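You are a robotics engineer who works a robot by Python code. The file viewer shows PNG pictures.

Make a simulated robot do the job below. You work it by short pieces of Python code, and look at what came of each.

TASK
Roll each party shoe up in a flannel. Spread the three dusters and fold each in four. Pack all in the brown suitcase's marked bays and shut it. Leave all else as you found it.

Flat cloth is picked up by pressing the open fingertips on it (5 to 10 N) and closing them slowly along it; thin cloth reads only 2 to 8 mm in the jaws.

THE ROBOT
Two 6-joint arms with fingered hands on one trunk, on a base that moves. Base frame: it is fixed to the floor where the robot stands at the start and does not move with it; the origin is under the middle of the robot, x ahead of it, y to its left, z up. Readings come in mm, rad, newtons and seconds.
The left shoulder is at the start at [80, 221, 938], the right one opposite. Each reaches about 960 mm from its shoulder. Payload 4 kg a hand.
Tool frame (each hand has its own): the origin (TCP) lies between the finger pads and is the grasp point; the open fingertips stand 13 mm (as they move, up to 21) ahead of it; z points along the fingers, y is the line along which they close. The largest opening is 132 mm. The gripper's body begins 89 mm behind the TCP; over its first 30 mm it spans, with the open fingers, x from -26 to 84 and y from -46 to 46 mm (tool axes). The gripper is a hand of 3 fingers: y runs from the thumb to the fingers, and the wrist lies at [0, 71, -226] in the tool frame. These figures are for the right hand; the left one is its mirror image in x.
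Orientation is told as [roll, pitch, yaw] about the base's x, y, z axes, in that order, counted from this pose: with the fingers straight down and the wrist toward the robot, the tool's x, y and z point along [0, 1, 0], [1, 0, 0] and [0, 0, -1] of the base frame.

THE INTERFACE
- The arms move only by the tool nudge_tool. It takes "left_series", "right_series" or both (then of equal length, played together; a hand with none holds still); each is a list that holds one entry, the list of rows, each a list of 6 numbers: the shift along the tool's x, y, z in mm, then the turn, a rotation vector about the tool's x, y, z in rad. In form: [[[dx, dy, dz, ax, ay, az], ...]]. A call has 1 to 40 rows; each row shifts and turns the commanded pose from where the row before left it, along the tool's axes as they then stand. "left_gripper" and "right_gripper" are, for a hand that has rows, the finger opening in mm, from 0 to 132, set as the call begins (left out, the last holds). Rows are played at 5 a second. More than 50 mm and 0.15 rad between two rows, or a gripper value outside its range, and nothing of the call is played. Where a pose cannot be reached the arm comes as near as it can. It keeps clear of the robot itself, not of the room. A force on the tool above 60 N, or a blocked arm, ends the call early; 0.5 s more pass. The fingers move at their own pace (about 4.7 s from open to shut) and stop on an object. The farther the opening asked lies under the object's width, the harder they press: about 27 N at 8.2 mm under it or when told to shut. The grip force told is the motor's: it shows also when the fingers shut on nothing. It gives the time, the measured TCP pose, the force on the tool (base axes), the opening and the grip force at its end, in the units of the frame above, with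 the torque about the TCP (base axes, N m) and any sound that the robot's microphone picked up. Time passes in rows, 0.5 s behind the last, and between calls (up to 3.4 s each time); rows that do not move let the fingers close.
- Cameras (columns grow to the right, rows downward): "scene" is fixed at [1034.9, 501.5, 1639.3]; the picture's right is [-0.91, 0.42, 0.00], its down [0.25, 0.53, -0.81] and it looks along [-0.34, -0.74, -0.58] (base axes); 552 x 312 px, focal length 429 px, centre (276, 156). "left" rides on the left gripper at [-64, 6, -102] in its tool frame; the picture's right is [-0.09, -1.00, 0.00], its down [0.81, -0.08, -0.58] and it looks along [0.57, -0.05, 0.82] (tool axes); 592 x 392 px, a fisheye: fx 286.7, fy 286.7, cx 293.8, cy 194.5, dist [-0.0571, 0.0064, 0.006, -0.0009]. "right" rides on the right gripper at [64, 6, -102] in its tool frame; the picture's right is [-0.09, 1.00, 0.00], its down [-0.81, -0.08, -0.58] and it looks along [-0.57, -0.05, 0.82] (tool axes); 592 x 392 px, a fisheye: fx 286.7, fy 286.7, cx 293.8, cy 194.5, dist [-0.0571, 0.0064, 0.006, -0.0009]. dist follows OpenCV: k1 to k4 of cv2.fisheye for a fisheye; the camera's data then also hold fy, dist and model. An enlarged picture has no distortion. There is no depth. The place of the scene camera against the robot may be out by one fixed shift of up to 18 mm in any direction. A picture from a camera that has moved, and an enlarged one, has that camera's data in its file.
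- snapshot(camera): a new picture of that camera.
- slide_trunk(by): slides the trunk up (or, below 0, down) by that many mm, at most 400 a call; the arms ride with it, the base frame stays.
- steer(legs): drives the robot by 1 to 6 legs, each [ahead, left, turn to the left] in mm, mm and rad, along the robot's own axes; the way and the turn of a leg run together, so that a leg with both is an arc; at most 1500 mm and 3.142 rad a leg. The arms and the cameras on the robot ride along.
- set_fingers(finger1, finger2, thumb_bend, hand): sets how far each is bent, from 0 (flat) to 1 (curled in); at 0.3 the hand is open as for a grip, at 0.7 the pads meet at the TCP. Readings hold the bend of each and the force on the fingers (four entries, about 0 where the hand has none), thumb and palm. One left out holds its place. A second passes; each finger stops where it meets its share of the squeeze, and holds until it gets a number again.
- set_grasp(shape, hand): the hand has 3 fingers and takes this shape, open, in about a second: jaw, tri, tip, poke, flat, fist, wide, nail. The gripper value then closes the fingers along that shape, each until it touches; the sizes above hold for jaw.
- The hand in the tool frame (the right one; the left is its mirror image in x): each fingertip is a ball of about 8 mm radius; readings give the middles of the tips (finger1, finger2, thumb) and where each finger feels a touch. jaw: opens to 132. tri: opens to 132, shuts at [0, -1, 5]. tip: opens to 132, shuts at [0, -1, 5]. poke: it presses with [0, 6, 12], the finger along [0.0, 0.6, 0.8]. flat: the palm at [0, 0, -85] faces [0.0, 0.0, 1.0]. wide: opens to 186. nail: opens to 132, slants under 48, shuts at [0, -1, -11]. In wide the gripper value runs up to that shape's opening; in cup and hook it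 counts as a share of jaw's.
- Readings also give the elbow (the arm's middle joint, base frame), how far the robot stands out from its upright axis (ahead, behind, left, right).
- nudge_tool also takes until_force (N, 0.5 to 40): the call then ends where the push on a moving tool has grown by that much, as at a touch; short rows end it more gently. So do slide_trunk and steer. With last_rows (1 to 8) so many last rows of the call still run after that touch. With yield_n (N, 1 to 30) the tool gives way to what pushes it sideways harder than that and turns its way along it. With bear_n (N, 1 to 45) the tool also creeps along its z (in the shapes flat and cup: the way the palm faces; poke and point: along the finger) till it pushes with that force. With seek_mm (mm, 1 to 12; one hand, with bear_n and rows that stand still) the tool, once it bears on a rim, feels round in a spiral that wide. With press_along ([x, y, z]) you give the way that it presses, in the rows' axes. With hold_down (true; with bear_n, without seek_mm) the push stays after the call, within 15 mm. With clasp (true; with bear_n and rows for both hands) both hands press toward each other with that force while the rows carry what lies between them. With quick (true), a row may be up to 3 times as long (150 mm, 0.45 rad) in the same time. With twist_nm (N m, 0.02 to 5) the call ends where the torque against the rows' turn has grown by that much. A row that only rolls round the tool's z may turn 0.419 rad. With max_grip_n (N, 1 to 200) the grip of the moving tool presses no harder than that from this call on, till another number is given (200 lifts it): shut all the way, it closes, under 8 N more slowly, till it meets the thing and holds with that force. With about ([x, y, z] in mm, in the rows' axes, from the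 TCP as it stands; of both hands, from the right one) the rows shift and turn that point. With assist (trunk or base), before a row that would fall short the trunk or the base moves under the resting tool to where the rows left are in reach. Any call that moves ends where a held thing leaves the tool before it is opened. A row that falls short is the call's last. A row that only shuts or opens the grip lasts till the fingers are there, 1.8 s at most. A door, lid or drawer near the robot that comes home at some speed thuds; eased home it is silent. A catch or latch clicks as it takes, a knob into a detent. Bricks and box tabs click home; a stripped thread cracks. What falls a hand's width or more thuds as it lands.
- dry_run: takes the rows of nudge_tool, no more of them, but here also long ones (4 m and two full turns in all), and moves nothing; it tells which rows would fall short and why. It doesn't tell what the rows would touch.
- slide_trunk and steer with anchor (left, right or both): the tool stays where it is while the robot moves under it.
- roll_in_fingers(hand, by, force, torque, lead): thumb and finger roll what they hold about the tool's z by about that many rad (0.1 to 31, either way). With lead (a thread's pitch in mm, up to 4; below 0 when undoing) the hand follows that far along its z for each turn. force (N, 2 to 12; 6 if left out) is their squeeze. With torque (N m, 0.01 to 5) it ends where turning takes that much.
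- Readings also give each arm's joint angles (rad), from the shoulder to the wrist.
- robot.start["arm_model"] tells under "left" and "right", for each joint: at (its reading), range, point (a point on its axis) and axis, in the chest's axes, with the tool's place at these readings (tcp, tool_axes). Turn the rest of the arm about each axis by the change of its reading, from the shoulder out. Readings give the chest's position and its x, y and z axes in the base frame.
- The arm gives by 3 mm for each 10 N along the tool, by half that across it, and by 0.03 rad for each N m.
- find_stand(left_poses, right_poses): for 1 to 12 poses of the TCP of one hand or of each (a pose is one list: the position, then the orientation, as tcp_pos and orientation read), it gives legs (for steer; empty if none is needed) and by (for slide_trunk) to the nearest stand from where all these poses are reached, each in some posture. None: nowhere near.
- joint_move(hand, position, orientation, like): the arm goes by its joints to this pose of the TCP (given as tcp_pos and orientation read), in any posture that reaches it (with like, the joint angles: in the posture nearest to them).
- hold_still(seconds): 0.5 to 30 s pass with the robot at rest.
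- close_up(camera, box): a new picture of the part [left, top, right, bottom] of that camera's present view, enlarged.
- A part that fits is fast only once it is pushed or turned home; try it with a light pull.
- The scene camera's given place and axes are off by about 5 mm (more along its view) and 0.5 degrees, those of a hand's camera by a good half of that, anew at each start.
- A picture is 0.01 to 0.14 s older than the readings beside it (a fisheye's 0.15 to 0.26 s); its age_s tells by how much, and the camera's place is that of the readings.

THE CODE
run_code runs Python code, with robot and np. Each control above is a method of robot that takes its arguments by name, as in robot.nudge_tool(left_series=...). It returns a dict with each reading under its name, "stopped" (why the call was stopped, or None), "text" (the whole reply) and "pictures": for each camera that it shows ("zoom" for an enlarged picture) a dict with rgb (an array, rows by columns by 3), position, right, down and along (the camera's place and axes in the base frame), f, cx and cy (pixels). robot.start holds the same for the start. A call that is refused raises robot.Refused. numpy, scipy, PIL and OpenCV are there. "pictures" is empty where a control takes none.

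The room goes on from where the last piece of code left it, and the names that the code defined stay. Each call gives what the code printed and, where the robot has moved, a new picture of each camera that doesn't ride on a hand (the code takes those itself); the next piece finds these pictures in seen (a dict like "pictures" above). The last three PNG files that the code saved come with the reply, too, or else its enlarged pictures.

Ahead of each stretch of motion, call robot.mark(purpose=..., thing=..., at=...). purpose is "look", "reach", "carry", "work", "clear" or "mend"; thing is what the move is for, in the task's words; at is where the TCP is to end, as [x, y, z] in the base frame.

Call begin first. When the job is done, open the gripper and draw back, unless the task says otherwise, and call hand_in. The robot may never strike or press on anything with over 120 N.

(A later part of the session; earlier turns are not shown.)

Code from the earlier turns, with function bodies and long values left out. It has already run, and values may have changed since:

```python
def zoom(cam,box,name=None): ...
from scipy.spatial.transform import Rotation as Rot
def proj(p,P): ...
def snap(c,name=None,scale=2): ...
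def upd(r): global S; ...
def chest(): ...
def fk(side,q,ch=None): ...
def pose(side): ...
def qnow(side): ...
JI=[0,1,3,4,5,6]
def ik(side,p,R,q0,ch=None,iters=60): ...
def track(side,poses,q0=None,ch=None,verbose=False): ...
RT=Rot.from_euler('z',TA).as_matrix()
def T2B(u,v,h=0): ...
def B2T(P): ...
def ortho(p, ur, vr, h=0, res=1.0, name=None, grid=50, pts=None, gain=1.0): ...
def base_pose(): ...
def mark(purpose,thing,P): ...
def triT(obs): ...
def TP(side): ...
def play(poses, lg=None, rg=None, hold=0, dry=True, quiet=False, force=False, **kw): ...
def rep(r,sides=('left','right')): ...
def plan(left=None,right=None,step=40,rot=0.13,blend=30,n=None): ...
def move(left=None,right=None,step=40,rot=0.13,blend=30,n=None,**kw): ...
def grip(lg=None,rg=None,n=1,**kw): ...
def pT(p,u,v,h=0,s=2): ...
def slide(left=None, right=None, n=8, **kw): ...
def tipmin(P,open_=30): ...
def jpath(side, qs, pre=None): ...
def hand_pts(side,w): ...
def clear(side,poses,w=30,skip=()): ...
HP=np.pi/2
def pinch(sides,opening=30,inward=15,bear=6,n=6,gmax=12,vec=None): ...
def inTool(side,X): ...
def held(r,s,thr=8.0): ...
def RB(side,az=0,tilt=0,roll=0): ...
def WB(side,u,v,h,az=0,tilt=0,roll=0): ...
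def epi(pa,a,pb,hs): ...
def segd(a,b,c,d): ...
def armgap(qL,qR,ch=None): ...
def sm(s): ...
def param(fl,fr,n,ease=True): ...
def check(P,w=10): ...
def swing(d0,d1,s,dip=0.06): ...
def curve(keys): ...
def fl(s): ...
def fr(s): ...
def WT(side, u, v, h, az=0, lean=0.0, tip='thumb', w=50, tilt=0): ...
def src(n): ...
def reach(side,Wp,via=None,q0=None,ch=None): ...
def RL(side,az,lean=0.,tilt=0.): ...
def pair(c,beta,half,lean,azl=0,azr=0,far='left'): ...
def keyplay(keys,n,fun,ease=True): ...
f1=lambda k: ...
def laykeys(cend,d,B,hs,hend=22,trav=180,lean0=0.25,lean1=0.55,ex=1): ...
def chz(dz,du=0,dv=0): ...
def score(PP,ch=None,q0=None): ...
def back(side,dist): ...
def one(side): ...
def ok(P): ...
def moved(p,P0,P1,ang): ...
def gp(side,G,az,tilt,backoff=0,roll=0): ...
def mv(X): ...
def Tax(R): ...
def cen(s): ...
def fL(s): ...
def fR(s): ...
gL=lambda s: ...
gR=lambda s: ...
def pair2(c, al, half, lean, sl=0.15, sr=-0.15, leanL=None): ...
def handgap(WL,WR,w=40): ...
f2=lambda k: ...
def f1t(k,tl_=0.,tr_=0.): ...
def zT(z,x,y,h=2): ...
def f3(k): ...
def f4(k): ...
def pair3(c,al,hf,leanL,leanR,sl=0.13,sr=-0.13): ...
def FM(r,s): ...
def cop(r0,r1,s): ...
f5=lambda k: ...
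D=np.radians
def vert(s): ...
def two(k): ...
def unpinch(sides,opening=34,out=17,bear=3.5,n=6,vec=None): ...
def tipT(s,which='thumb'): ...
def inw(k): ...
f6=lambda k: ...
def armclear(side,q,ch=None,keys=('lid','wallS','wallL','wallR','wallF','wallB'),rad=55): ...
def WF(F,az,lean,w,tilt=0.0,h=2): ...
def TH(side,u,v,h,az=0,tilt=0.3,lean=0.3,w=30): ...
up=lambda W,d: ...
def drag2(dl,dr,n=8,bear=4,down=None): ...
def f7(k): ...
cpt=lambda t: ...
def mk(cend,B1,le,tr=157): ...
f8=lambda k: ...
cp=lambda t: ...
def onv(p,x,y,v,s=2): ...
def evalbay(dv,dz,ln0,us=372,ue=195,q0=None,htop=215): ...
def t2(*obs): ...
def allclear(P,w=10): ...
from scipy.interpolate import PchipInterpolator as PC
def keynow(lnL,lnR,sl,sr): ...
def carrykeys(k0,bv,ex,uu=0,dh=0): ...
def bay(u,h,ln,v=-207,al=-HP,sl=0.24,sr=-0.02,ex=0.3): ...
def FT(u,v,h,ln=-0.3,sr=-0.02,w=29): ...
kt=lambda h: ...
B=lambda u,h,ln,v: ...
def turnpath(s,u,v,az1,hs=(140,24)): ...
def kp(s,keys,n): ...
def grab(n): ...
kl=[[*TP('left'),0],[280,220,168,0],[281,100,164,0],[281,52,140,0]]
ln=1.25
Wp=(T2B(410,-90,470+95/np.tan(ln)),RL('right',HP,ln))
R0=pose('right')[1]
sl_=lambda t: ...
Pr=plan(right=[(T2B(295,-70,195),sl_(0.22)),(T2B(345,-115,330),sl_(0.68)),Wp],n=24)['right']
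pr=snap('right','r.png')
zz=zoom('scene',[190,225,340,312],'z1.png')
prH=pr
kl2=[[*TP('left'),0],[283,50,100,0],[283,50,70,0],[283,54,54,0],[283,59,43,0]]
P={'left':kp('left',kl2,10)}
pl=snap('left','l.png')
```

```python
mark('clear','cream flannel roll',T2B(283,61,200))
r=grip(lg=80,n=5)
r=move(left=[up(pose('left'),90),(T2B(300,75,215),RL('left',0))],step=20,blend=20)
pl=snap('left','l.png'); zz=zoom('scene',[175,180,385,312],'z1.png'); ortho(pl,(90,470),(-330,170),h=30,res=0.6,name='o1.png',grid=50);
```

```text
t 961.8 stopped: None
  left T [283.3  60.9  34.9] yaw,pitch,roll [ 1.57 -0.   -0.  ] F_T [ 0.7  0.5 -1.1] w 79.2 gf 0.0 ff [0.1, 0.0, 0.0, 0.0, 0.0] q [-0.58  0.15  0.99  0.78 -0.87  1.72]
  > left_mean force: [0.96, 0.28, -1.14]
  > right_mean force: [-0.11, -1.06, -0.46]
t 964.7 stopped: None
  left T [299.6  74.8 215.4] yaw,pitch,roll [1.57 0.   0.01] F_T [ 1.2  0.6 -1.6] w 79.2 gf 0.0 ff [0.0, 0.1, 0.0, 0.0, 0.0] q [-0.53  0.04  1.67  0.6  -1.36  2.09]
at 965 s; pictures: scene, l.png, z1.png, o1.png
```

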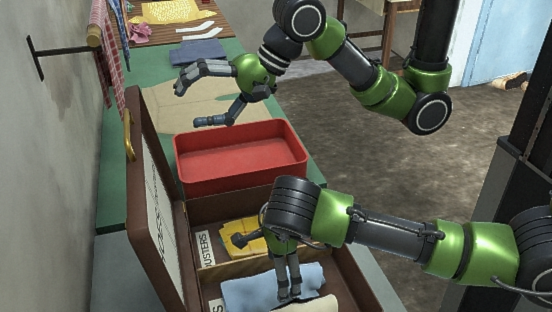

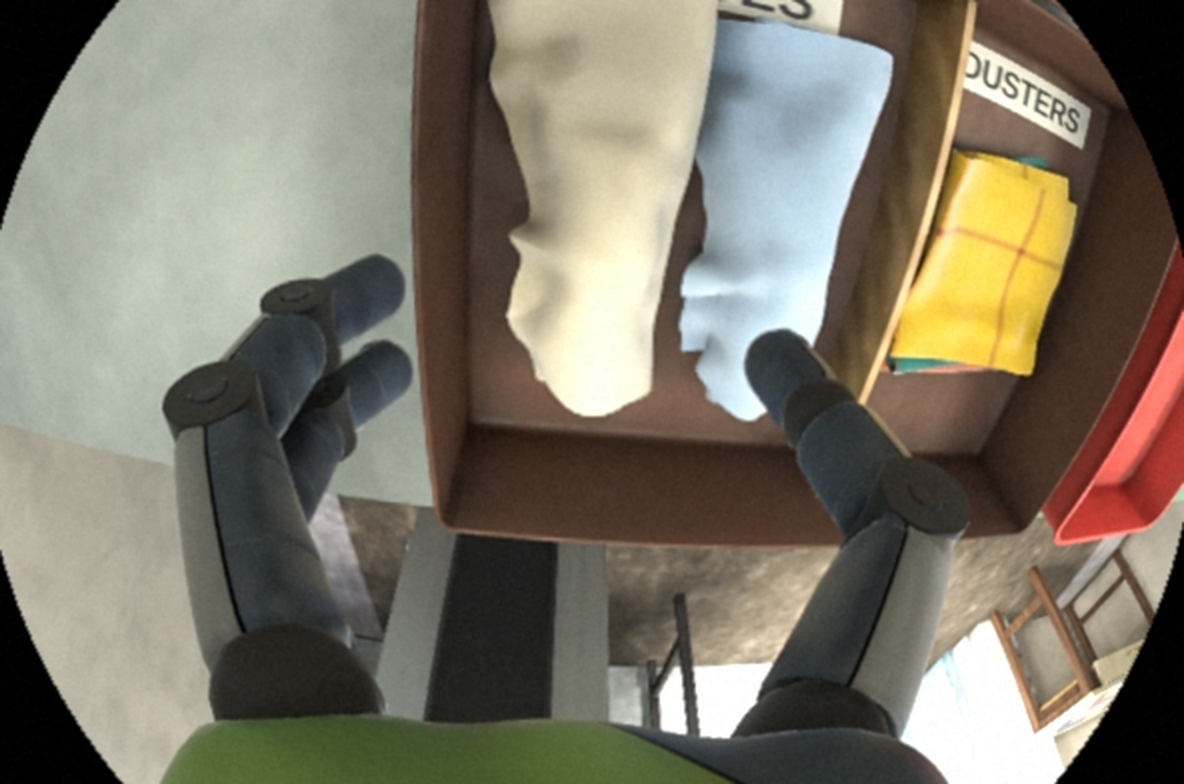

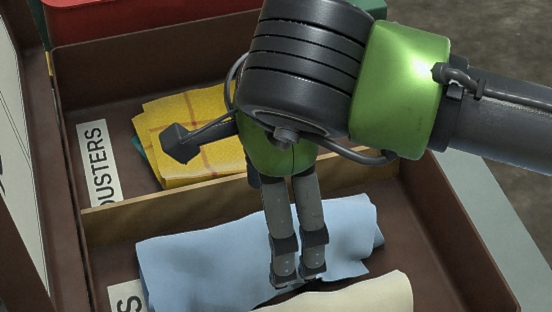

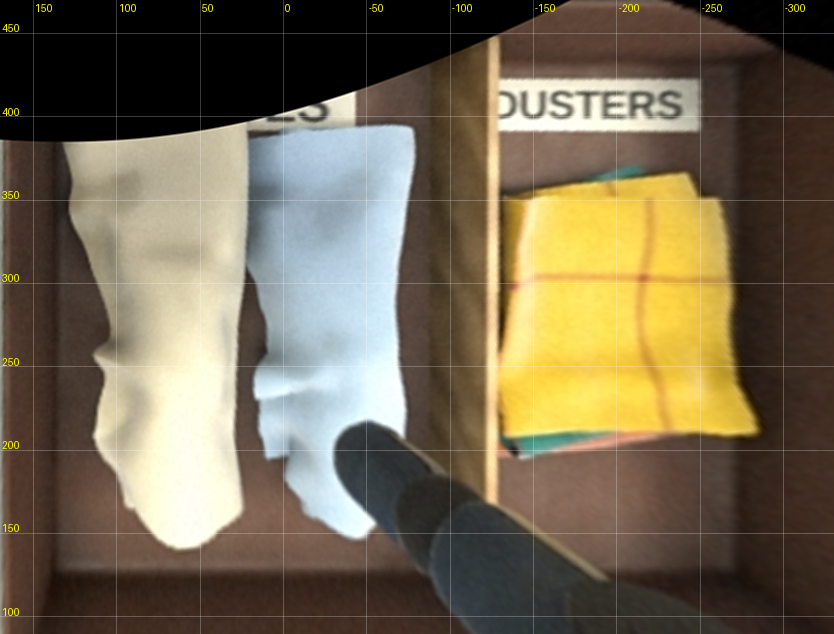

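```python
zh=zoom('right',[240,5,340,180],'z1.png'); zs=zoom('scene',[105,100,160,170],'z2.png'); zg=zoom('right',[10,130,130,280],'z3.png')
print(B2T(np.array(zh['position'])))
```

```text
[312.359 -27.501 539.8  ]
at 965 s; pictures: z1.png, z2.png, z3.png
```

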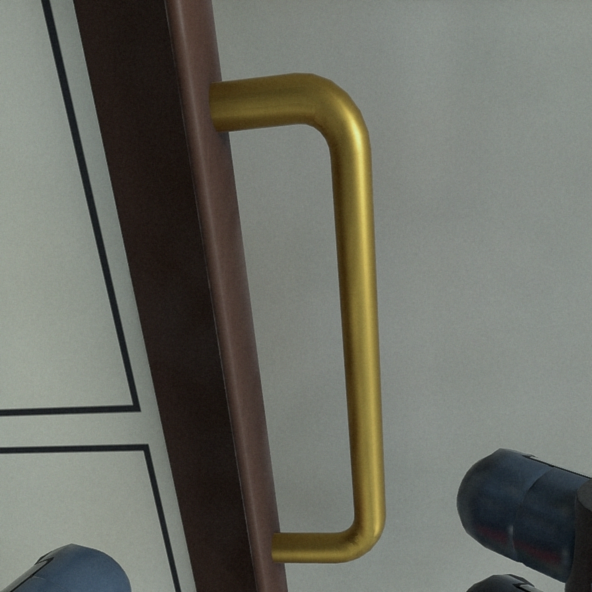

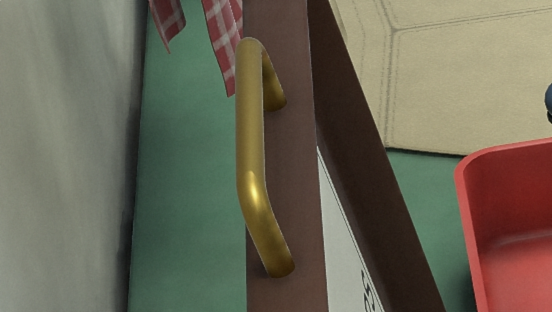

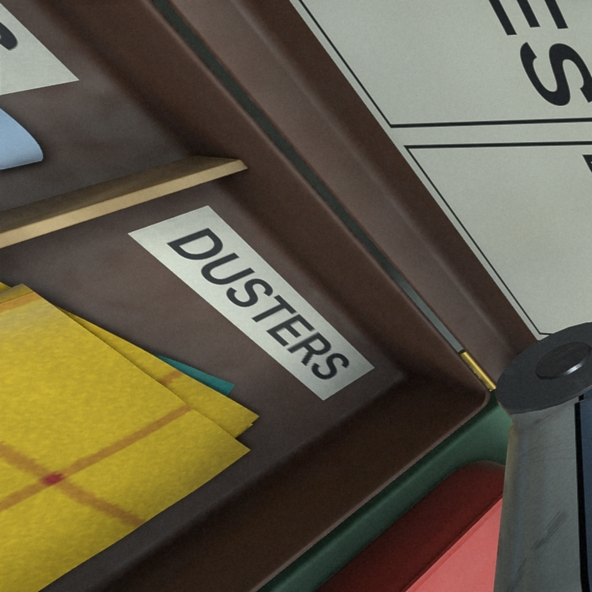

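```python
def shifted(p,d):
    q=dict(p); q['position']=list(np.array(p['position'])+RT@np.array(d,float)); return q
for d in ((0,0,0),(8,2,5)):
    z=shifted(zs,d)
    print(d,'feet',triT([(zh,213,107),(z,279,268)]),triT([(zh,273,548),(z,275,104)]),'\n   bar',triT([(zh,348,150),(z,250,185)]),triT([(zh,369,520),(z,249,52)]))
for h in (98,102,106): print(h,'hinge',zT(zg,462,352,h),zT(zg,493,388,h),zT(zg,160,3,h),'rim corner',zT(zg,487,400,h))
print('label',zT(zg,328,401,5),zT(zg,374,368,5),zT(zg,128,234,5),zT(zg,209,206,5))
print('lid corner',onv(prH,582,577,-311))
ps=snap('scene'); 
for X in ((398.7,-284.2,4.5),(431.5,-284,5),(110,-306,104),(453,-283,102)): print(X,(proj(ps,T2B(*X))).round(1))
zq=zoom('scene',[170,185,230,250],'z2.png')
for X in ((398.7,-284.2,4.5),(431.5,-284,5),(453,-283,102)): print(X,(proj(zq,T2B(*X))).round(1))
```

```text
(0, 0, 0) feet (array([510.3, -27.9, 450.6]), array([0.9, 0.9])) (array([ 508.9, -144. ,  451.2]), array([0.1, 0.1])) 
   bar (array([514.4, -38.9, 480.9]), array([1.2, 1.2])) (array([ 513.3, -134.4,  481.8]), array([0.2, 0.2]))
(8, 2, 5) feet (array([517.8, -29.3, 450. ]), array([2., 2.])) (array([ 517.5, -150. ,  449.3]), array([2., 2.])) 
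   bar (array([522.4, -40.6, 480.8]), array([1.2, 1.2])) (array([ 522.1, -139.9,  480.8]), array([1.5, 1.5]))
98 hinge [ 454.5 -269.    98. ] [ 454.2 -309.5   98. ] [455.7 -30.   98. ] rim corner [ 446.1 -314.5   98. ]
102 hinge [ 453.2 -266.9  102. ] [ 452.9 -306.9  102. ] [454.4 -30.  102. ] rim corner [ 444.9 -311.9  102. ]
106 hinge [ 451.9 -264.7  106. ] [ 451.6 -304.4  106. ] [453.1 -29.9 106. ] rim corner [ 443.7 -309.3  106. ]
label [ 402.1 -289.7    5. ] [ 434.1 -287.5    5. ] [ 401.4 -139.     5. ] [ 435.4 -139.4    5. ]
lid corner [ 500.7 -311.   445.8]
(398.7, -284.2, 4.5) [204.6 231.2]
(431.5, -284, 5) [192.6 233.6]
(110, -306, 104) [302.5 179.6]
(453, -283, 102) [180. 209.]
(398.7, -284.2, 4.5) [298.  221.7]
(431.5, -284, 5) [240.4 233.1]
(453, -283, 102) [180.1 115.3]
at 965 s; pictures: z2.png
```

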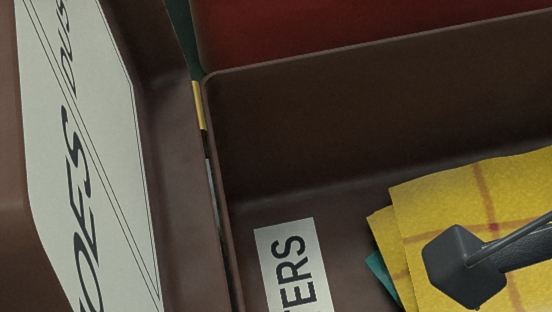

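```python
HU,HH,HR=453.5,102.,385.
def arcW(phi,ln,v=-87,zb=-7,yb=0,R_=None,az=HP):
    R=RL('right',az,ln); bar=T2B(HU-(R_ or HR)*np.sin(phi),v,HH+(R_ or HR)*np.cos(phi))
    return (bar-R@np.array([0,yb,zb]),R)
cz=B2T(chest()[0]); print(cz)
for du,dv in ((0,0),(-80,0),(-140,0),(0,120),(-60,100),(-100,60)):
  for ln0,ln1 in ((0.95,0.75),(0.85,0.6)):
    ch=chz(0,du,dv)
    Pp=[arcW(D(-10.2),ln0,zb=40),arcW(D(-10.2),ln0)]+[arcW(D(-10.2+97.8*t),ln0+(ln1-ln0)*t) for t in np.linspace(0,1,17)[1:]]
    Q,e=track('right',Pp,None,ch); Q=Q[:,JI]
    print(du,dv,ln0,round(e,1),'q5',np.abs(Q[:,4]).max().round(2),'elb max',Q[:,2].max().round(2),'q2 min',Q[:,1].min().round(2),'step',np.abs(np.diff(Q,axis=0)).max().round(2),'end',Q[-1].round(2))
```

```text
[-122.873  125.505  802.7  ]
0 0 0.95 100.6 q5 2.01 elb max 2.57 q2 min -0.97 step 0.17 end [-0.44 -0.86  1.91 -0.03 -1.01  0.45]
0 0 0.85 177.7 q5 2.01 elb max 2.57 q2 min -0.9 step 0.18 end [-0.17 -0.81  1.95  0.02 -1.24  0.16]
-80 0 0.95 80.7 q5 2.01 elb max 2.5 q2 min -0.74 step 0.17 end [-0.09 -0.68  1.87 -0.01 -1.14  0.09]
-80 0 0.85 149.8 q5 2.01 elb max 2.48 q2 min -0.67 step 0.18 end [-0.07 -0.62  1.89  0.01 -1.37  0.06]
-140 0 0.95 61.5 q5 2.01 elb max 2.37 q2 min -0.58 step 0.19 end [-0.05 -0.54  1.81 -0.   -1.23  0.05]
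-140 0 0.85 123.8 q5 2.01 elb max 2.34 q2 min -0.5 step 0.19 end [-0.05 -0.47  1.82  0.   -1.45  0.04]
0 120 0.95 102.1 q5 2.01 elb max 2.57 q2 min -0.73 step 0.16 end [ 1.42 -0.64  1.86  0.05 -1.21 -1.44]
0 120 0.85 172.7 q5 2.01 elb max 2.57 q2 min -0.7 step 0.17 end [ 1.15 -0.64  1.9  -0.09 -1.3  -1.13]
-60 100 0.95 85.2 q5 2.01 elb max 2.5 q2 min -0.69 step 0.17 end [ 0.87 -0.63  1.86  0.04 -1.2  -0.89]
-60 100 0.85 154.0 q5 2.01 elb max 2.49 q2 min -0.63 step 0.17 end [ 0.7  -0.59  1.88 -0.07 -1.37 -0.68]
-100 60 0.95 74.9 q5 2.01 elb max 2.45 q2 min -0.66 step 0.18 end [ 0.41 -0.61  1.85  0.02 -1.19 -0.42]
-100 60 0.85 139.7 q5 2.01 elb max 2.42 q2 min -0.59 step 0.18 end [ 0.33 -0.55  1.86 -0.03 -1.4  -0.33]
at 965 s; pictures: none, as the robot has not moved
```

```python
for du,dv in ((0,0),(-100,0),(-180,0),(0,200),(-100,200),(-60,320)):
    ch=chz(0,du,dv); o=[]
    for ph in (-10.2,5,20,35,50,70,87.6):
        q=np.array(qnow('right')); best=None
        for ln in np.arange(1.6,0.2,-0.05):
            q,e=ik('right',*arcW(D(ph),ln),q,ch,iters=120)
            if e<1 and abs(q[JI[4]])<1.96 and q[JI[2]]<2.54: best=round(float(ln),2)
        o.append(best)
    print(du,dv,o)
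```

```text
0 0 [1.05, 1.15, 1.45, 1.4, 1.4, 1.35, 1.25]
-100 0 [0.95, 1.1, 1.1, 0.95, 0.8, 0.45, 1.5]
-180 0 [0.5, 1.0, 1.05, 1.0, 0.8, 0.5, 1.45]
0 200 [1.05, 1.15, 1.15, 1.05, 0.8, 0.35, 0.25]
-100 200 [0.85, 1.05, 1.1, 1.0, 0.85, 0.45, 0.25]
-60 320 [0.85, 1.05, 1.1, 1.05, 0.9, 0.35, 0.25]
at 965 s; pictures: none, as the robot has not moved
```

```python
lnf=PC(np.radians([-10.2,5,20,35,50,70,88]),[1.05,1.13,1.15,1.05,0.92,0.8,0.75])
ch=chz(0,-120,0)
Pp=[arcW(D(-10.2),1.15,zb=55),arcW(D(-10.2),1.05)]+[arcW(p,float(lnf(p))) for p in np.radians(np.linspace(-10.2,87.6,21)[1:])]
Q,e=track('right',Pp,None,ch); print(e,Q[:,JI].round(2)[[0,1,4,7,10,14,18,21]])
print([B2T(fk('right',q,ch)[2][3]).round().tolist() for q in Q[[1,10,21]]])
# finger clearance from the lid's front strip
def lidclear(phi,W,w):
    th=phi+D(2.4); rad=np.array([-np.sin(th),np.cos(th)]); nor=np.array([np.cos(th),np.sin(th)])
    y=w/2+8; yk=max(50+0.15*w,y); pts=[]
    for sg in (-1,1):
        for t in np.linspace(0,1,10): pts.append((0,sg*(y+(yk-y)*t),5-45*t,8+2*t))
    pts=np.array(pts); X=B2T(W[0]+pts[:,:3]@W[1].T)[:,[0,2]]-[HU,HH]; a=X@rad; b=X@nor
    d=np.hypot(np.maximum(a-354,0),np.maximum(np.maximum(-b,b-30),0))-pts[:,3]
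    return d[:10].min().round(1),d[10:].min().round(1)
for zb,yb,w in ((-7,0,4),(-3,0,6),(0,0,10),(-5,-7,28),(0,-7,28),(10,-7,28),(20,-7,28)): print(zb,yb,w,lidclear(D(-10.2),arcW(D(-10.2),1.05,zb=zb,yb=yb),w))
print([lidclear(p,arcW(p,float(lnf(p)),zb=-4),6) for p in np.radians([5,20,35,50,70,87.6])])
```

```text
0.0766876355828192 [[-0.02  0.38  1.89 -0.01 -1.82  0.01]
 [-0.02  0.54  1.6  -0.01 -1.78  0.01]
 [-0.02  0.27  2.   -0.01 -1.84  0.02]
 [-0.03 -0.    2.27 -0.01 -1.82  0.02]
 [-0.04 -0.25  2.41 -0.01 -1.81  0.03]
 [-0.05 -0.52  2.39 -0.01 -1.67  0.04]
 [-0.06 -0.64  2.14 -0.01 -1.42  0.06]
 [-0.06 -0.59  1.84 -0.   -1.2   0.06]]
[[58.0, -92.0, 500.0], [-221.0, -97.0, 430.0], [-341.0, -106.0, 469.0]]
-7 0 4 (np.float64(-1.0), np.float64(27.4))
-3 0 6 (np.float64(1.4), np.float64(29.9))
0 0 10 (np.float64(2.2), np.float64(32.8))
-5 -7 28 (np.float64(-0.5), np.float64(46.2))
0 -7 28 (np.float64(2.3), np.float64(47.7))
10 -7 28 (np.float64(8.4), np.float64(51.4))
20 -7 28 (np.float64(14.6), np.float64(55.2))
[(np.float64(4.9), np.float64(27.1)), (np.float64(8.6), np.float64(23.7)), (np.float64(10.1), np.float64(18.6)), (np.float64(13.6), np.float64(13.7)), (np.float64(19.5), np.float64(9.7)), (np.float64(24.6), np.float64(8.4))]
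at 965 s; pictures: none, as the robot has not moved
```

```python
lnf=PC(np.radians([-10.2,5,20,35,50,70,88]),[0.95,1.08,1.12,1.03,0.92,0.8,0.75])
ch=chz(0,-150,0)
Pp=[arcW(D(-10.2),1.08,zb=48,yb=-5),arcW(D(-10.2),0.95)]+[arcW(p,float(lnf(p))) for p in np.radians(np.linspace(-10.2,87.6,21)[1:])]
Q,e=track('right',Pp,None,ch); print(e,np.abs(Q[:,JI[4]]).round(2))
mark('reach','suitcase lid handle',Pp[0][0])
r=upd(robot.steer(legs=[[-150,0,0]])); rep(r)
P=plan([(T2B(150,200,240),RL('left',D(12))),(T2B(130,330,260),RL('left',D(25)))],[Pp[0]],step=24); check(P,30)
if ok(P)[0]: r=play(P,rg=30)
pr=snap('right','r.png'); zh2=zoom('right',[220,0,400,220],'z1.png'); zs2=zoom('scene',[100,60,220,190],'z2.png')
```

```text
0.13589246782448133 [1.85 1.82 1.85 1.86 1.87 1.87 1.87 1.85 1.84 1.85 1.85 1.83 1.8  1.76 1.71 1.66 1.6  1.53 1.46 1.39 1.32 1.24]
t 966.9 stopped: None
  left T [153.   75.4 214.2] yaw,pitch,roll [1.57 0.   0.  ] F_T [ 1.7  0.5 -0.8] w 79.2 gf 0.0 ff [0.0, 0.0, 0.0, 0.0, 0.0] q [-0.53  0.04  1.67  0.6  -1.36  2.08]
  right T [262.  -90.4 500.5] yaw,pitch,roll [-0.   -1.25  0.  ] F_T [-0.2 -1.5 -0.6] w 55.1 gf 0.0 ff [0.1, 0.1, 0.1, 0.0, 0.1] q [-0.02 -0.13  2.48 -0.   -1.79  0.01]
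left ik 0.0 end q [ 0.16 -0.21  2.06  0.67 -1.61  1.96] {} rowmax [23.655  0.04 ]
right ik 0.0 end q [-0.02  0.51  1.73 -0.01 -1.86  0.01] {} rowmax [19.99   0.016]
armgap 274.0
every row is in reach
t 969.8 stopped: None
  left T [128.5 330.4 260.3] yaw,pitch,roll [ 2. -0.  0.] F_T [ 1.1 -0.2 -1.2] w 79.2 gf 0.2 ff [0.0, 0.1, 0.1, 0.0, 0.0] q [ 0.16 -0.22  2.07  0.67 -1.61  1.96]
  right T [480.  -85.8 509.4] yaw,pitch,roll [ 0.   -1.08  0.  ] F_T [-0.6 -1.1 -0.4] w 29.4 gf 0.1 ff [0.0, 0.0, 0.0, 0.0, 0.1] q [-0.02  0.51  1.74 -0.   -1.87  0.01]
at 970 s; pictures: scene, r.png, z1.png, z2.png
```

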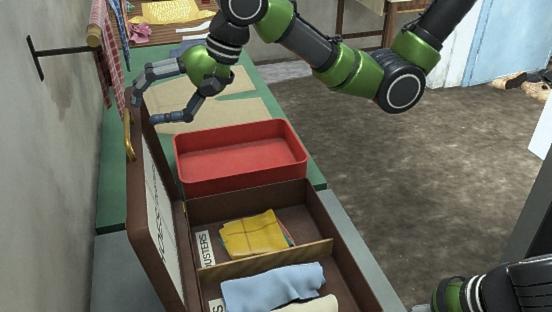

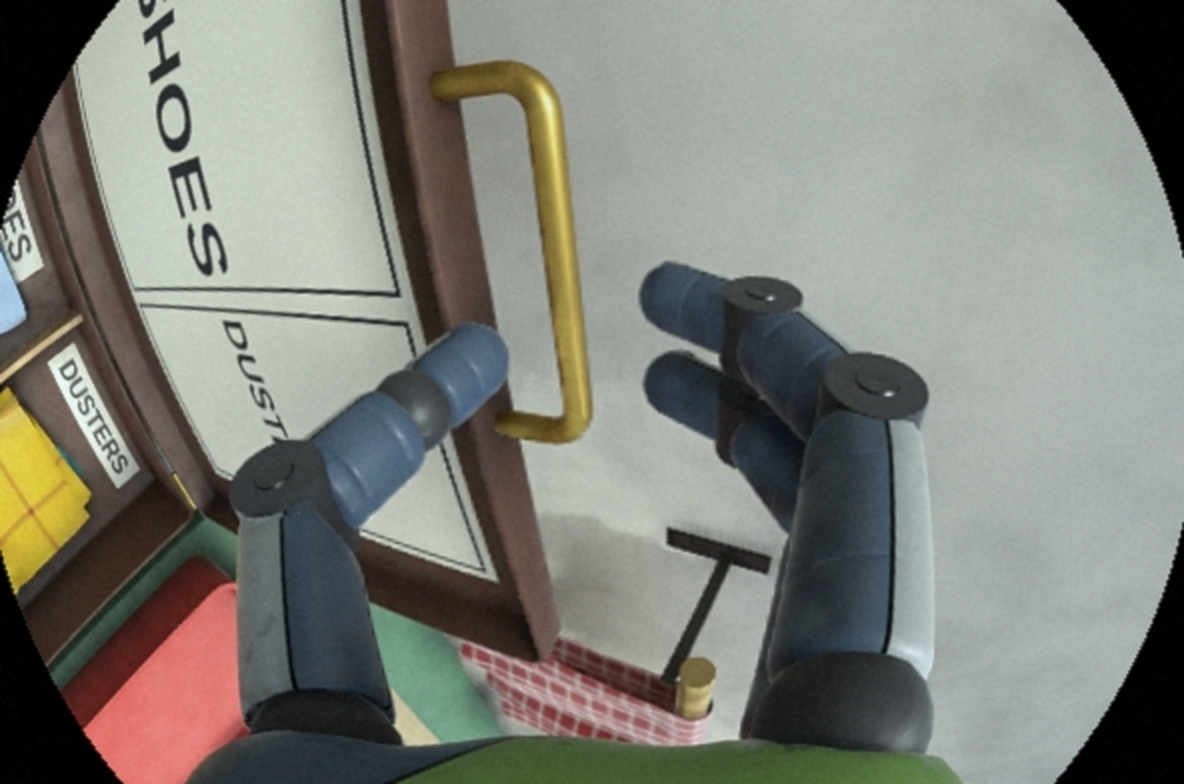

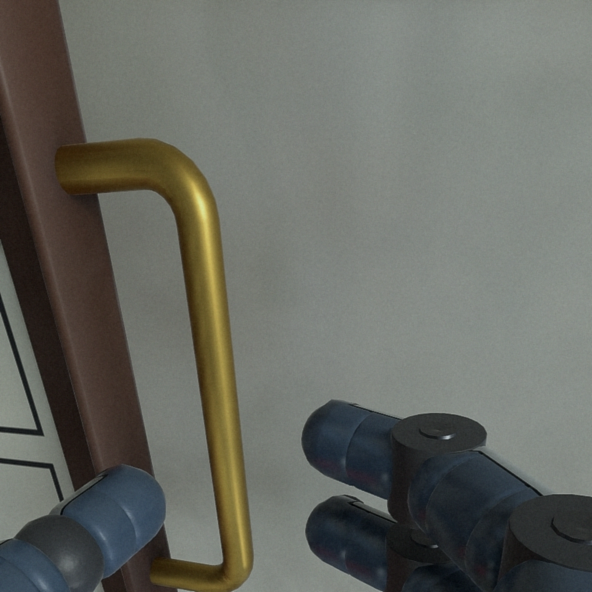

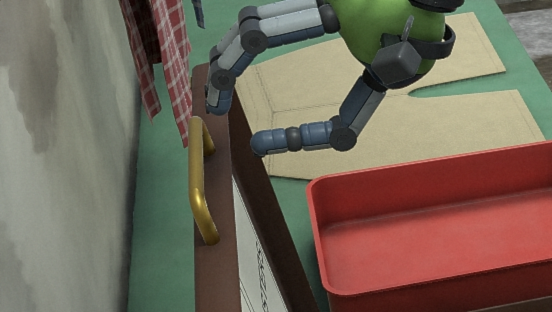

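```python
p,R=pose('right'); th=p+R@np.array(r['right_fingertips'][2]); print('thumb',B2T(th).round(1),proj(zs2,th).round(1),proj(zh2,th).round(1))
for d in ((0,0,0),(6,0,0),(8,2,5),(8,0,0),(7,-3,-3)): print(d,proj(shifted(zs2,d),th).round(1))
for d in ((8,2,5),(7,0,0)):
    z=shifted(zs2,d)
    print(d,'feet',triT([(zh2,68,168),(z,211,240)]),triT([(zh2,157,573),(z,208,151)]),'\n   bar',triT([(zh2,198,230),(z,196,195)]),triT([(zh2,238,555),(z,196,122)]))
print('two hand views',triT([(zh2,198,230),(zh,348,150)]),triT([(zh2,238,555),(zh,369,520)]))
print('hinge',triT([(pr,176/2,476/2),(zg,462,352)]),[pT(pr,176,476,h) for h in (98,102,106)])
```

```text
thumb [473.  -86.1 486.4] [254.1 142.7] [136.8 501. ]
(0, 0, 0) [254.1 142.7]
(6, 0, 0) [262.8 141.5]
(8, 2, 5) [266.7 145.8]
(8, 0, 0) [265.7 141.1]
(7, -3, -3) [263.8 139.7]
(8, 2, 5) feet (array([517.2, -28.6, 450.7]), array([2.5, 2.5])) (array([ 517.9, -151.9,  448.7]), array([2.7, 2.7])) 
   bar (array([522.2, -42.8, 479.9]), array([1.4, 1.4])) (array([ 520.7, -137.2,  482.1]), array([3.1, 3.1]))
(7, 0, 0) feet (array([516.9, -28. , 449. ]), array([0.9, 0.9])) (array([ 517.2, -150.9,  447.3]), array([0.9, 0.9])) 
   bar (array([521.6, -42. , 478.4]), array([0.4, 0.4])) (array([ 519.6, -135.7,  481. ]), array([1.3, 1.3]))
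two hand views (array([517.1, -40.6, 481.5]), array([0.9, 0.9])) (array([ 521.7, -138.2,  478.9]), array([1., 1.]))
hinge (array([ 454. , -269.3,   99.9]), array([1.2, 1.2])) [array([ 454.3, -271.7,   98. ]), array([ 453.7, -269.5,  102. ]), array([ 453.2, -267.4,  106. ])]
at 970 s; pictures: none, as the robot has not moved
```

```python
HU,HH,HR=454.,100.5,385.3; ph0=D(-9.95)
lnf=PC(np.radians([-10.2,5,20,35,50,70,90]),[0.95,1.08,1.12,1.03,0.92,0.8,0.75])
P=plan(right=[arcW(ph0,1.0,v=-88,zb=20,yb=-5.5),arcW(ph0,0.95,v=-88,zb=-2,yb=-5.5)],step=9,blend=8)
mark('reach','suitcase lid handle',P['right'][-1][0])
r0=play(P,hold=2)
pr=snap('right','r.png'); zs2=zoom('scene',[105,85,185,165],'z2.png')
```

```text
t 971.9 stopped: None
  right T [525.7 -88.2 483.2] yaw,pitch,roll [ 0.   -0.95 -0.  ] F_T [-0.5 -0.7  0. ] w 29.4 gf 0.0 ff [0.0, 0.1, 0.0, 0.1, 0.1] q [-0.01  0.66  1.44 -0.   -1.85  0.01]
  > left_mean force: [1.14, -0.48, -1.15]
  > right_mean force: [-0.48, -0.75, 0.03]
at 972 s; pictures: scene, r.png, z2.png
```

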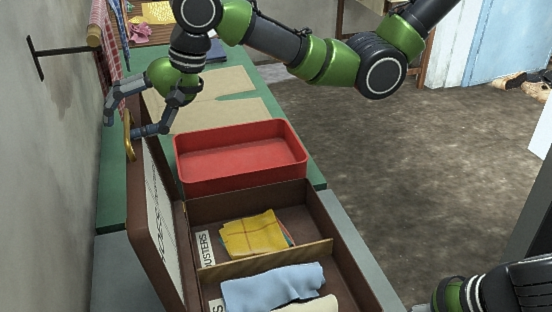

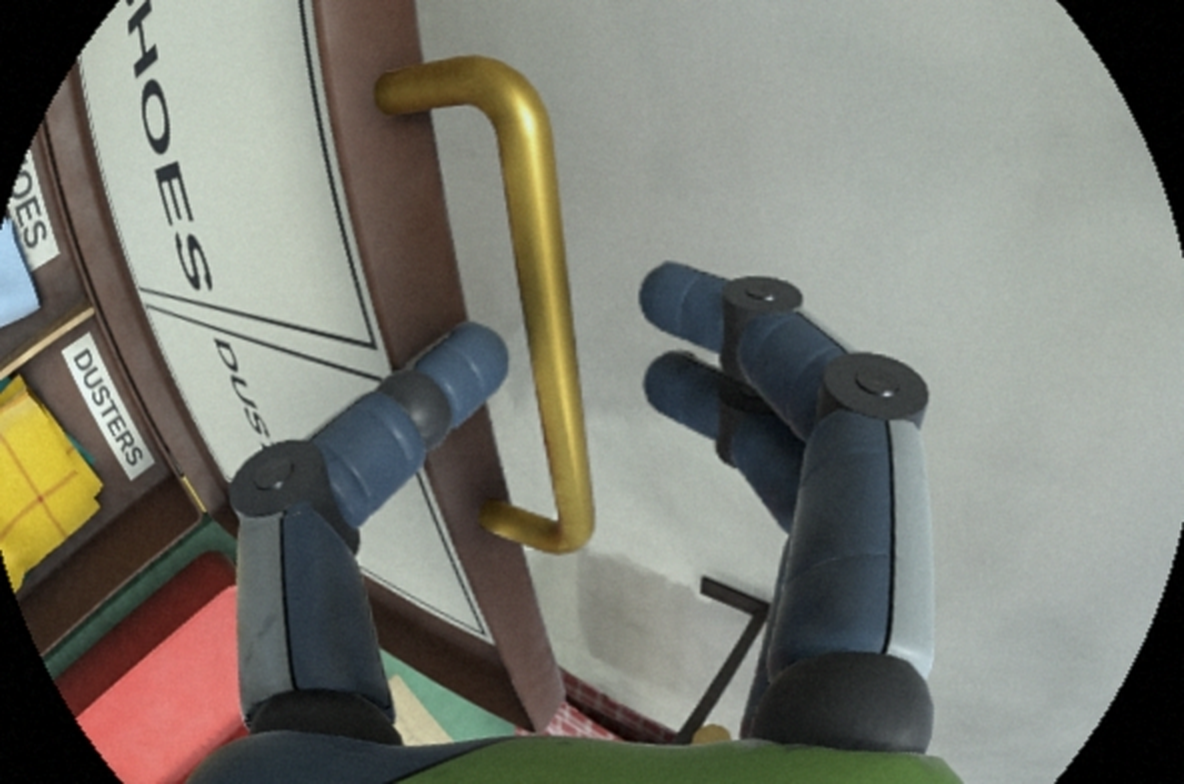

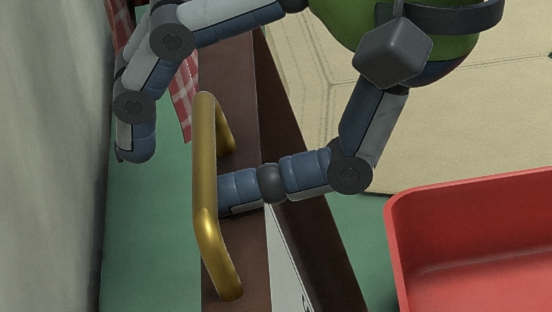

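```python
mark('work','shut the suitcase lid',arcW(D(87.6),0.75)[0])
P={'right':[arcW(ph0,0.95,v=-88,zb=-2-t,yb=-5.5*(1-t)) for t in (0.2,0.4,0.6,0.8,1.0)]}
r=play(P,rg=0,hold=3,max_grip_n=12); print(r['right_fingertips'])
F0=np.array(r0['right_mean force'])
def relF(r,ph):
    F=(np.array(r['right_force'])-F0)@RT; return 'radial %.1f tang %.1f v %.1f'%(-F[0]*np.sin(ph)+F[2]*np.cos(ph),-F[0]*np.cos(ph)-F[2]*np.sin(ph),F[1])
print(relF(r,ph0))
phs=ph0+np.radians([0.8,2.5,5,8,11,14,17,19.5,21,22])
P={'right':[arcW(p,float(lnf(p)),v=-88,zb=-3) for p in phs]}
r=play(P,hold=1); print(relF(r,phs[-1]),r['right_fingertips'])
pr=snap('right','r.png')
```

```text
t 974.7 stopped: None
  right T [523.2 -88.1 477.6] yaw,pitch,roll [ 0.   -0.95 -0.  ] F_T [-0.8  0.2 -3.3] w 0.0 gf 12.0 ff [2.8, 0.1, 0.0, 0.0, 9.5] q [-0.01  0.65  1.46 -0.   -1.85  0.01]
  > left_mean force: [1.17, -0.42, -1.12]
  > right_mean force: [-0.23, -0.53, -0.73]
  > right_touch: [[9.1, 1.3, -1.5], -, [0.4, -3.0, -3.1]]
[[11.9, 3.4, 2.9], [-11.9, 2.3, 2.7], [0.1, -6.2, 3.1]]
radial -3.4 tang -0.1 v 1.0
t 977.2 stopped: None
  right T [376.4 -88.2 477.8] yaw,pitch,roll [ 0.   -1.11  0.  ] F_T [  2.5   0.4 -12.1] w 0.0 gf 11.1 ff [2.3, 2.2, 0.0, 0.0, 13.1] q [-0.02  0.21  2.09 -0.   -1.89  0.01]
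  > right_touch: [[9.2, -0.1, -1.0], [-9.1, -0.6, -1.0], [0.1, -5.8, -4.4]]
radial -12.5 tang -0.2 v 1.2 [[12.2, 2.3, 2.5], [-12.2, 2.0, 3.1], [-0.6, -8.2, 4.0]]
at 977 s; pictures: scene, r.png
```

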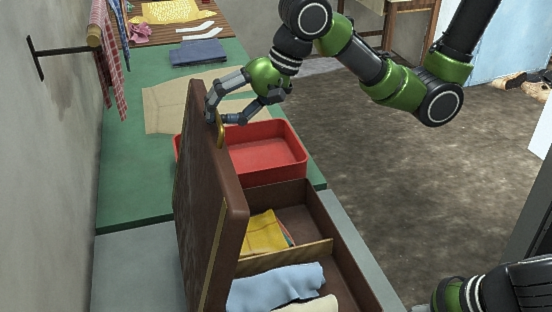

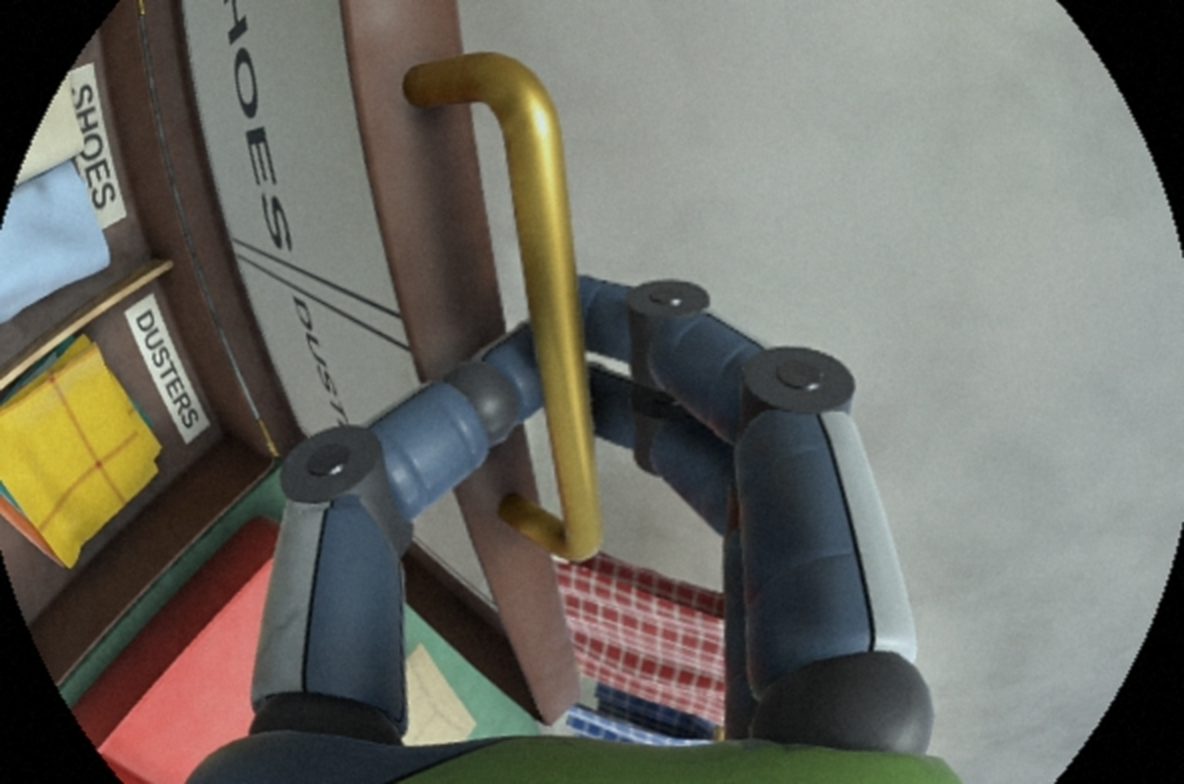

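```python
p,R=pose('right')
def barnow(yb=-2,zb=-8.5):
    p,R=pose('right'); b=B2T(p+R@np.array([0,yb,zb])); return b.round(1),np.hypot(b[0]-HU,b[2]-HH).round(1),np.arctan2(HU-b[0],b[2]-HH)
print(barnow())
ph=barnow()[2]; Rn=barnow()[1]; print(np.degrees(ph))
phs=ph+np.radians([0.7,2.5,5.5,9,12.5,16,19.5,23,26.5,29.5,31.5,32.5]); rs=Rn-np.array([1.5,3]+[3.5]*10)
P={'right':[arcW(p,float(lnf(p)),v=-88,zb=-8.5,yb=-2,R_=rr) for p,rr in zip(phs,rs)]}; print(score(P))
r=play(P,hold=1); print(relF(r,phs[-1]),barnow())
pr=snap('right','r.png')
```

```text
(array([367.9, -88.3, 479.8]), np.float64(389.0), np.float64(0.22315880697196125))
12.78605780066799
{'right': (0.0, 'q5', 1.88, 'q6', 0.03, 'elb', 2.09)}
t 980.0 stopped: None
  right T [187.3 -87.8 368. ] yaw,pitch,roll [-0.   -0.96 -0.  ] F_T [ 2.  -0.6 -3.6] w 0.0 gf 12.0 ff [0.1, 0.1, 0.0, 0.0, 0.0] q [-0.03 -0.33  2.37 -0.01 -1.78  0.03]
radial -4.2 tang 0.9 v 0.2 (array([179.2, -87.8, 371.3]), np.float64(385.7), np.float64(0.792749080784586))
at 980 s; pictures: scene, r.png
```

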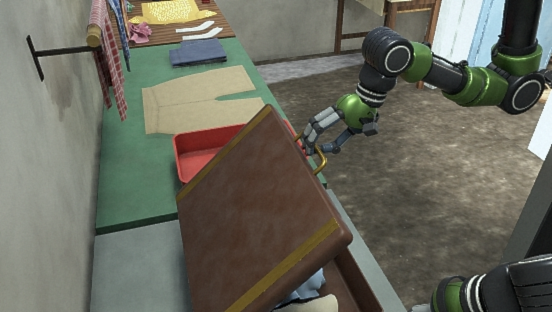

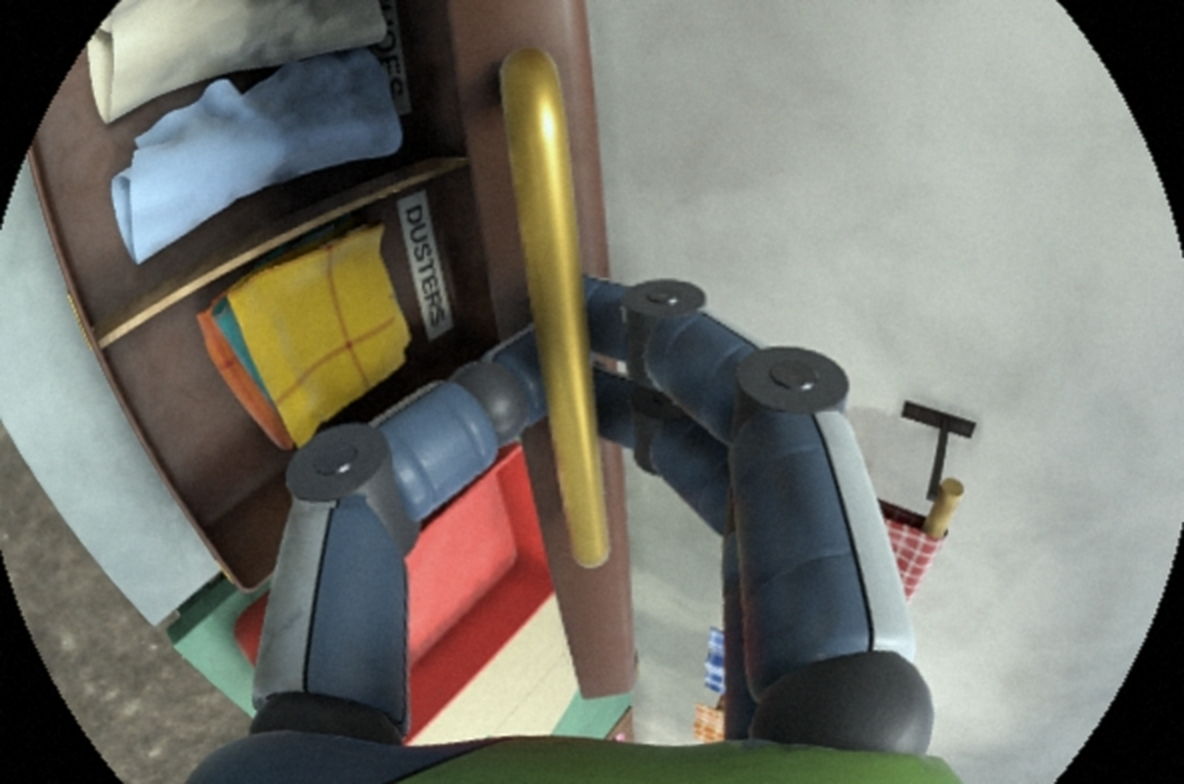

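```python
ph=barnow()[2]
phs=np.linspace(0,1,14)[1:]; phs=ph+(D(84)-ph)*(0.5*phs+0.5*sm(phs))
P={'right':[arcW(p,float(lnf(p)),v=-88,zb=-8.5,yb=-2,R_=384.5) for p in phs]}; print(score(P),ok(P))
r=play(P,hold=1); print(relF(r,phs[-1]),barnow())
pr=snap('right','r.png'); zz=zoom('scene',[240,150,400,312],'z1.png')
```

```text
{'right': (0.0, 'q5', 1.77, 'q6', 0.04, 'elb', 1.88)} (True, 'every row is in reach')
t 984.1 stopped: None
  right T [ 77.2 -87.4 136.5] yaw,pitch,roll [ 0.   -0.75  0.  ] F_T [-0.9 -0.7 -1.4] w 0.0 gf 12.1 ff [0.0, 0.0, 0.0, 0.0, 0.0] q [-0.04 -0.53  1.89 -0.   -1.3   0.04]
radial 0.4 tang 1.5 v 0.1 (array([ 69.9, -87.4, 141.3]), np.float64(386.3), np.float64(1.464867620138844))
at 984 s; pictures: scene, r.png, z1.png
```

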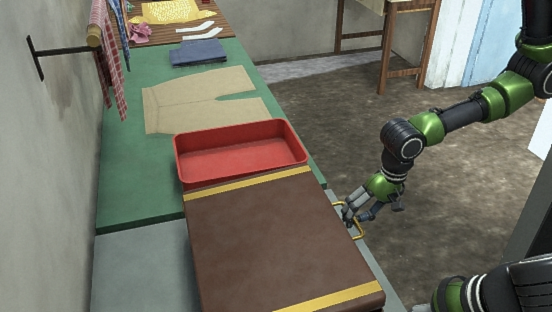

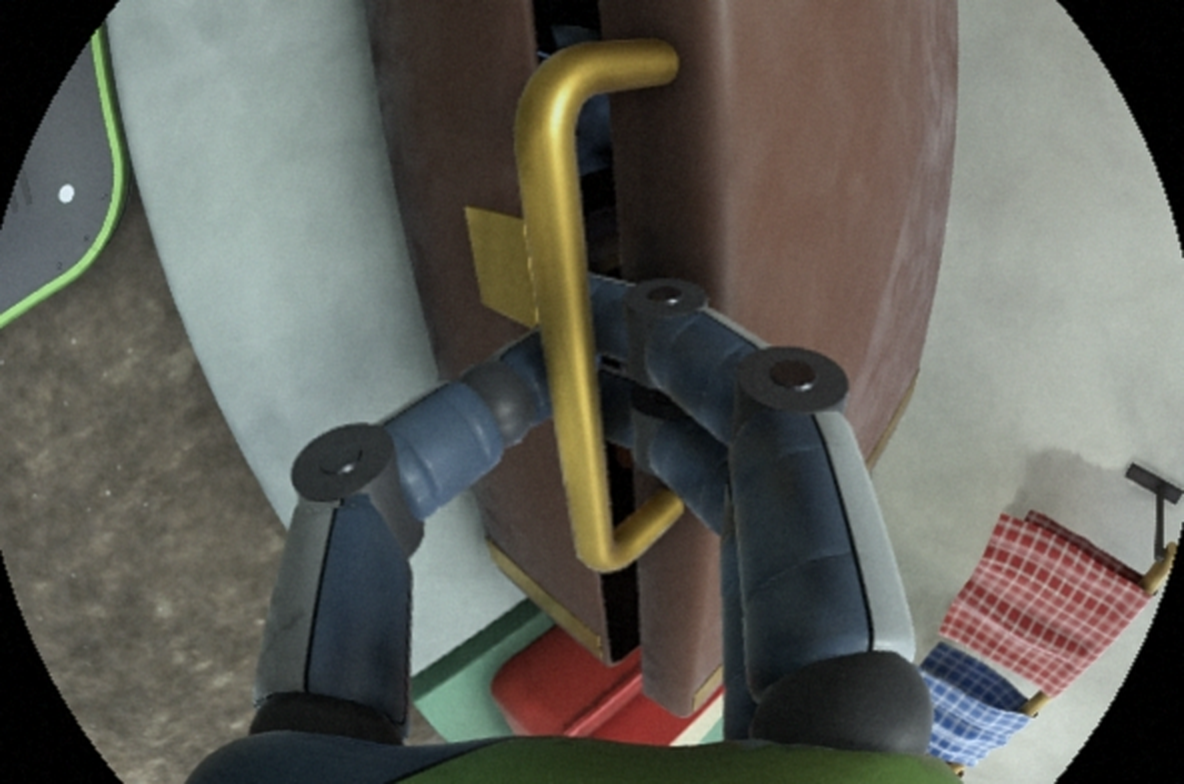

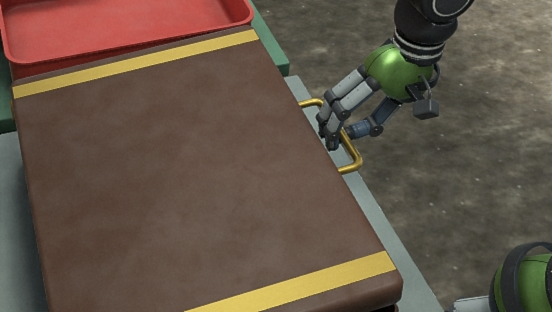

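```python
phs=barnow()[2]+np.radians(np.linspace(0,4.8,11)[1:])
P={'right':[arcW(p,0.75,v=-88,zb=-8.5,yb=-2,R_=385) for p in phs]}
r=play(P,until_force=8); print(relF(r,barnow()[2]),barnow(),np.degrees(barnow()[2])); print(r['text'][-600:])
pr=snap('right','r.png'); zz=zoom('right',[200,0,400,380],'z1.png')
```

```text
t 986.7 stopped: None
  right T [ 76.5 -87.7 104.5] yaw,pitch,roll [ 0.   -0.75  0.  ] F_T [-0.3 -0.9 -0.1] w 0.0 gf 2.8 ff [0.0, 0.0, 0.0, 0.0, 0.0] q [-0.04 -0.5   1.77 -0.   -1.21  0.04]
radial -0.1 tang 0.1 v -0.0 (array([ 69.2, -87.7, 109.3]), np.float64(384.9), np.float64(1.5478219657036574)) 88.68366607246242

right_shape: jaw
right_bend: [0.72, 0.72, 0.71]
right_finger forces: [0.0, 0.0, 0.0, 0.0, 0.0, 0.1]
right_fingertips: [[11.6, 2.9, 5.1], [-11.5, 3.5, 5.3], [0.2, -5.2, 2.9]]
right_joint angles: [-0.04, -0.503, 0.0, 1.772, -0.002, -1.213, 0.04]
right_elbow: [156.0, -48.0, 1236.0]
right joints allow a turn about the tool's z of: [0.873, -2.967]
trunk travel left (down, up): [-835.0, 5.0]
robot x, y, heading: [255.2, 165.2, -0.15]
stands out: [480.0, 290.0, 330.0, 300.0]
chest position: [257.8, 165.7, 1582.7]
chest axes: [[0.9887, -0.1497, -0.0007], [0.1497, 0.9887, 0.0], [0.0007, -0.0001, 1.0]]
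at 987 s; pictures: scene, r.png, z1.png
```

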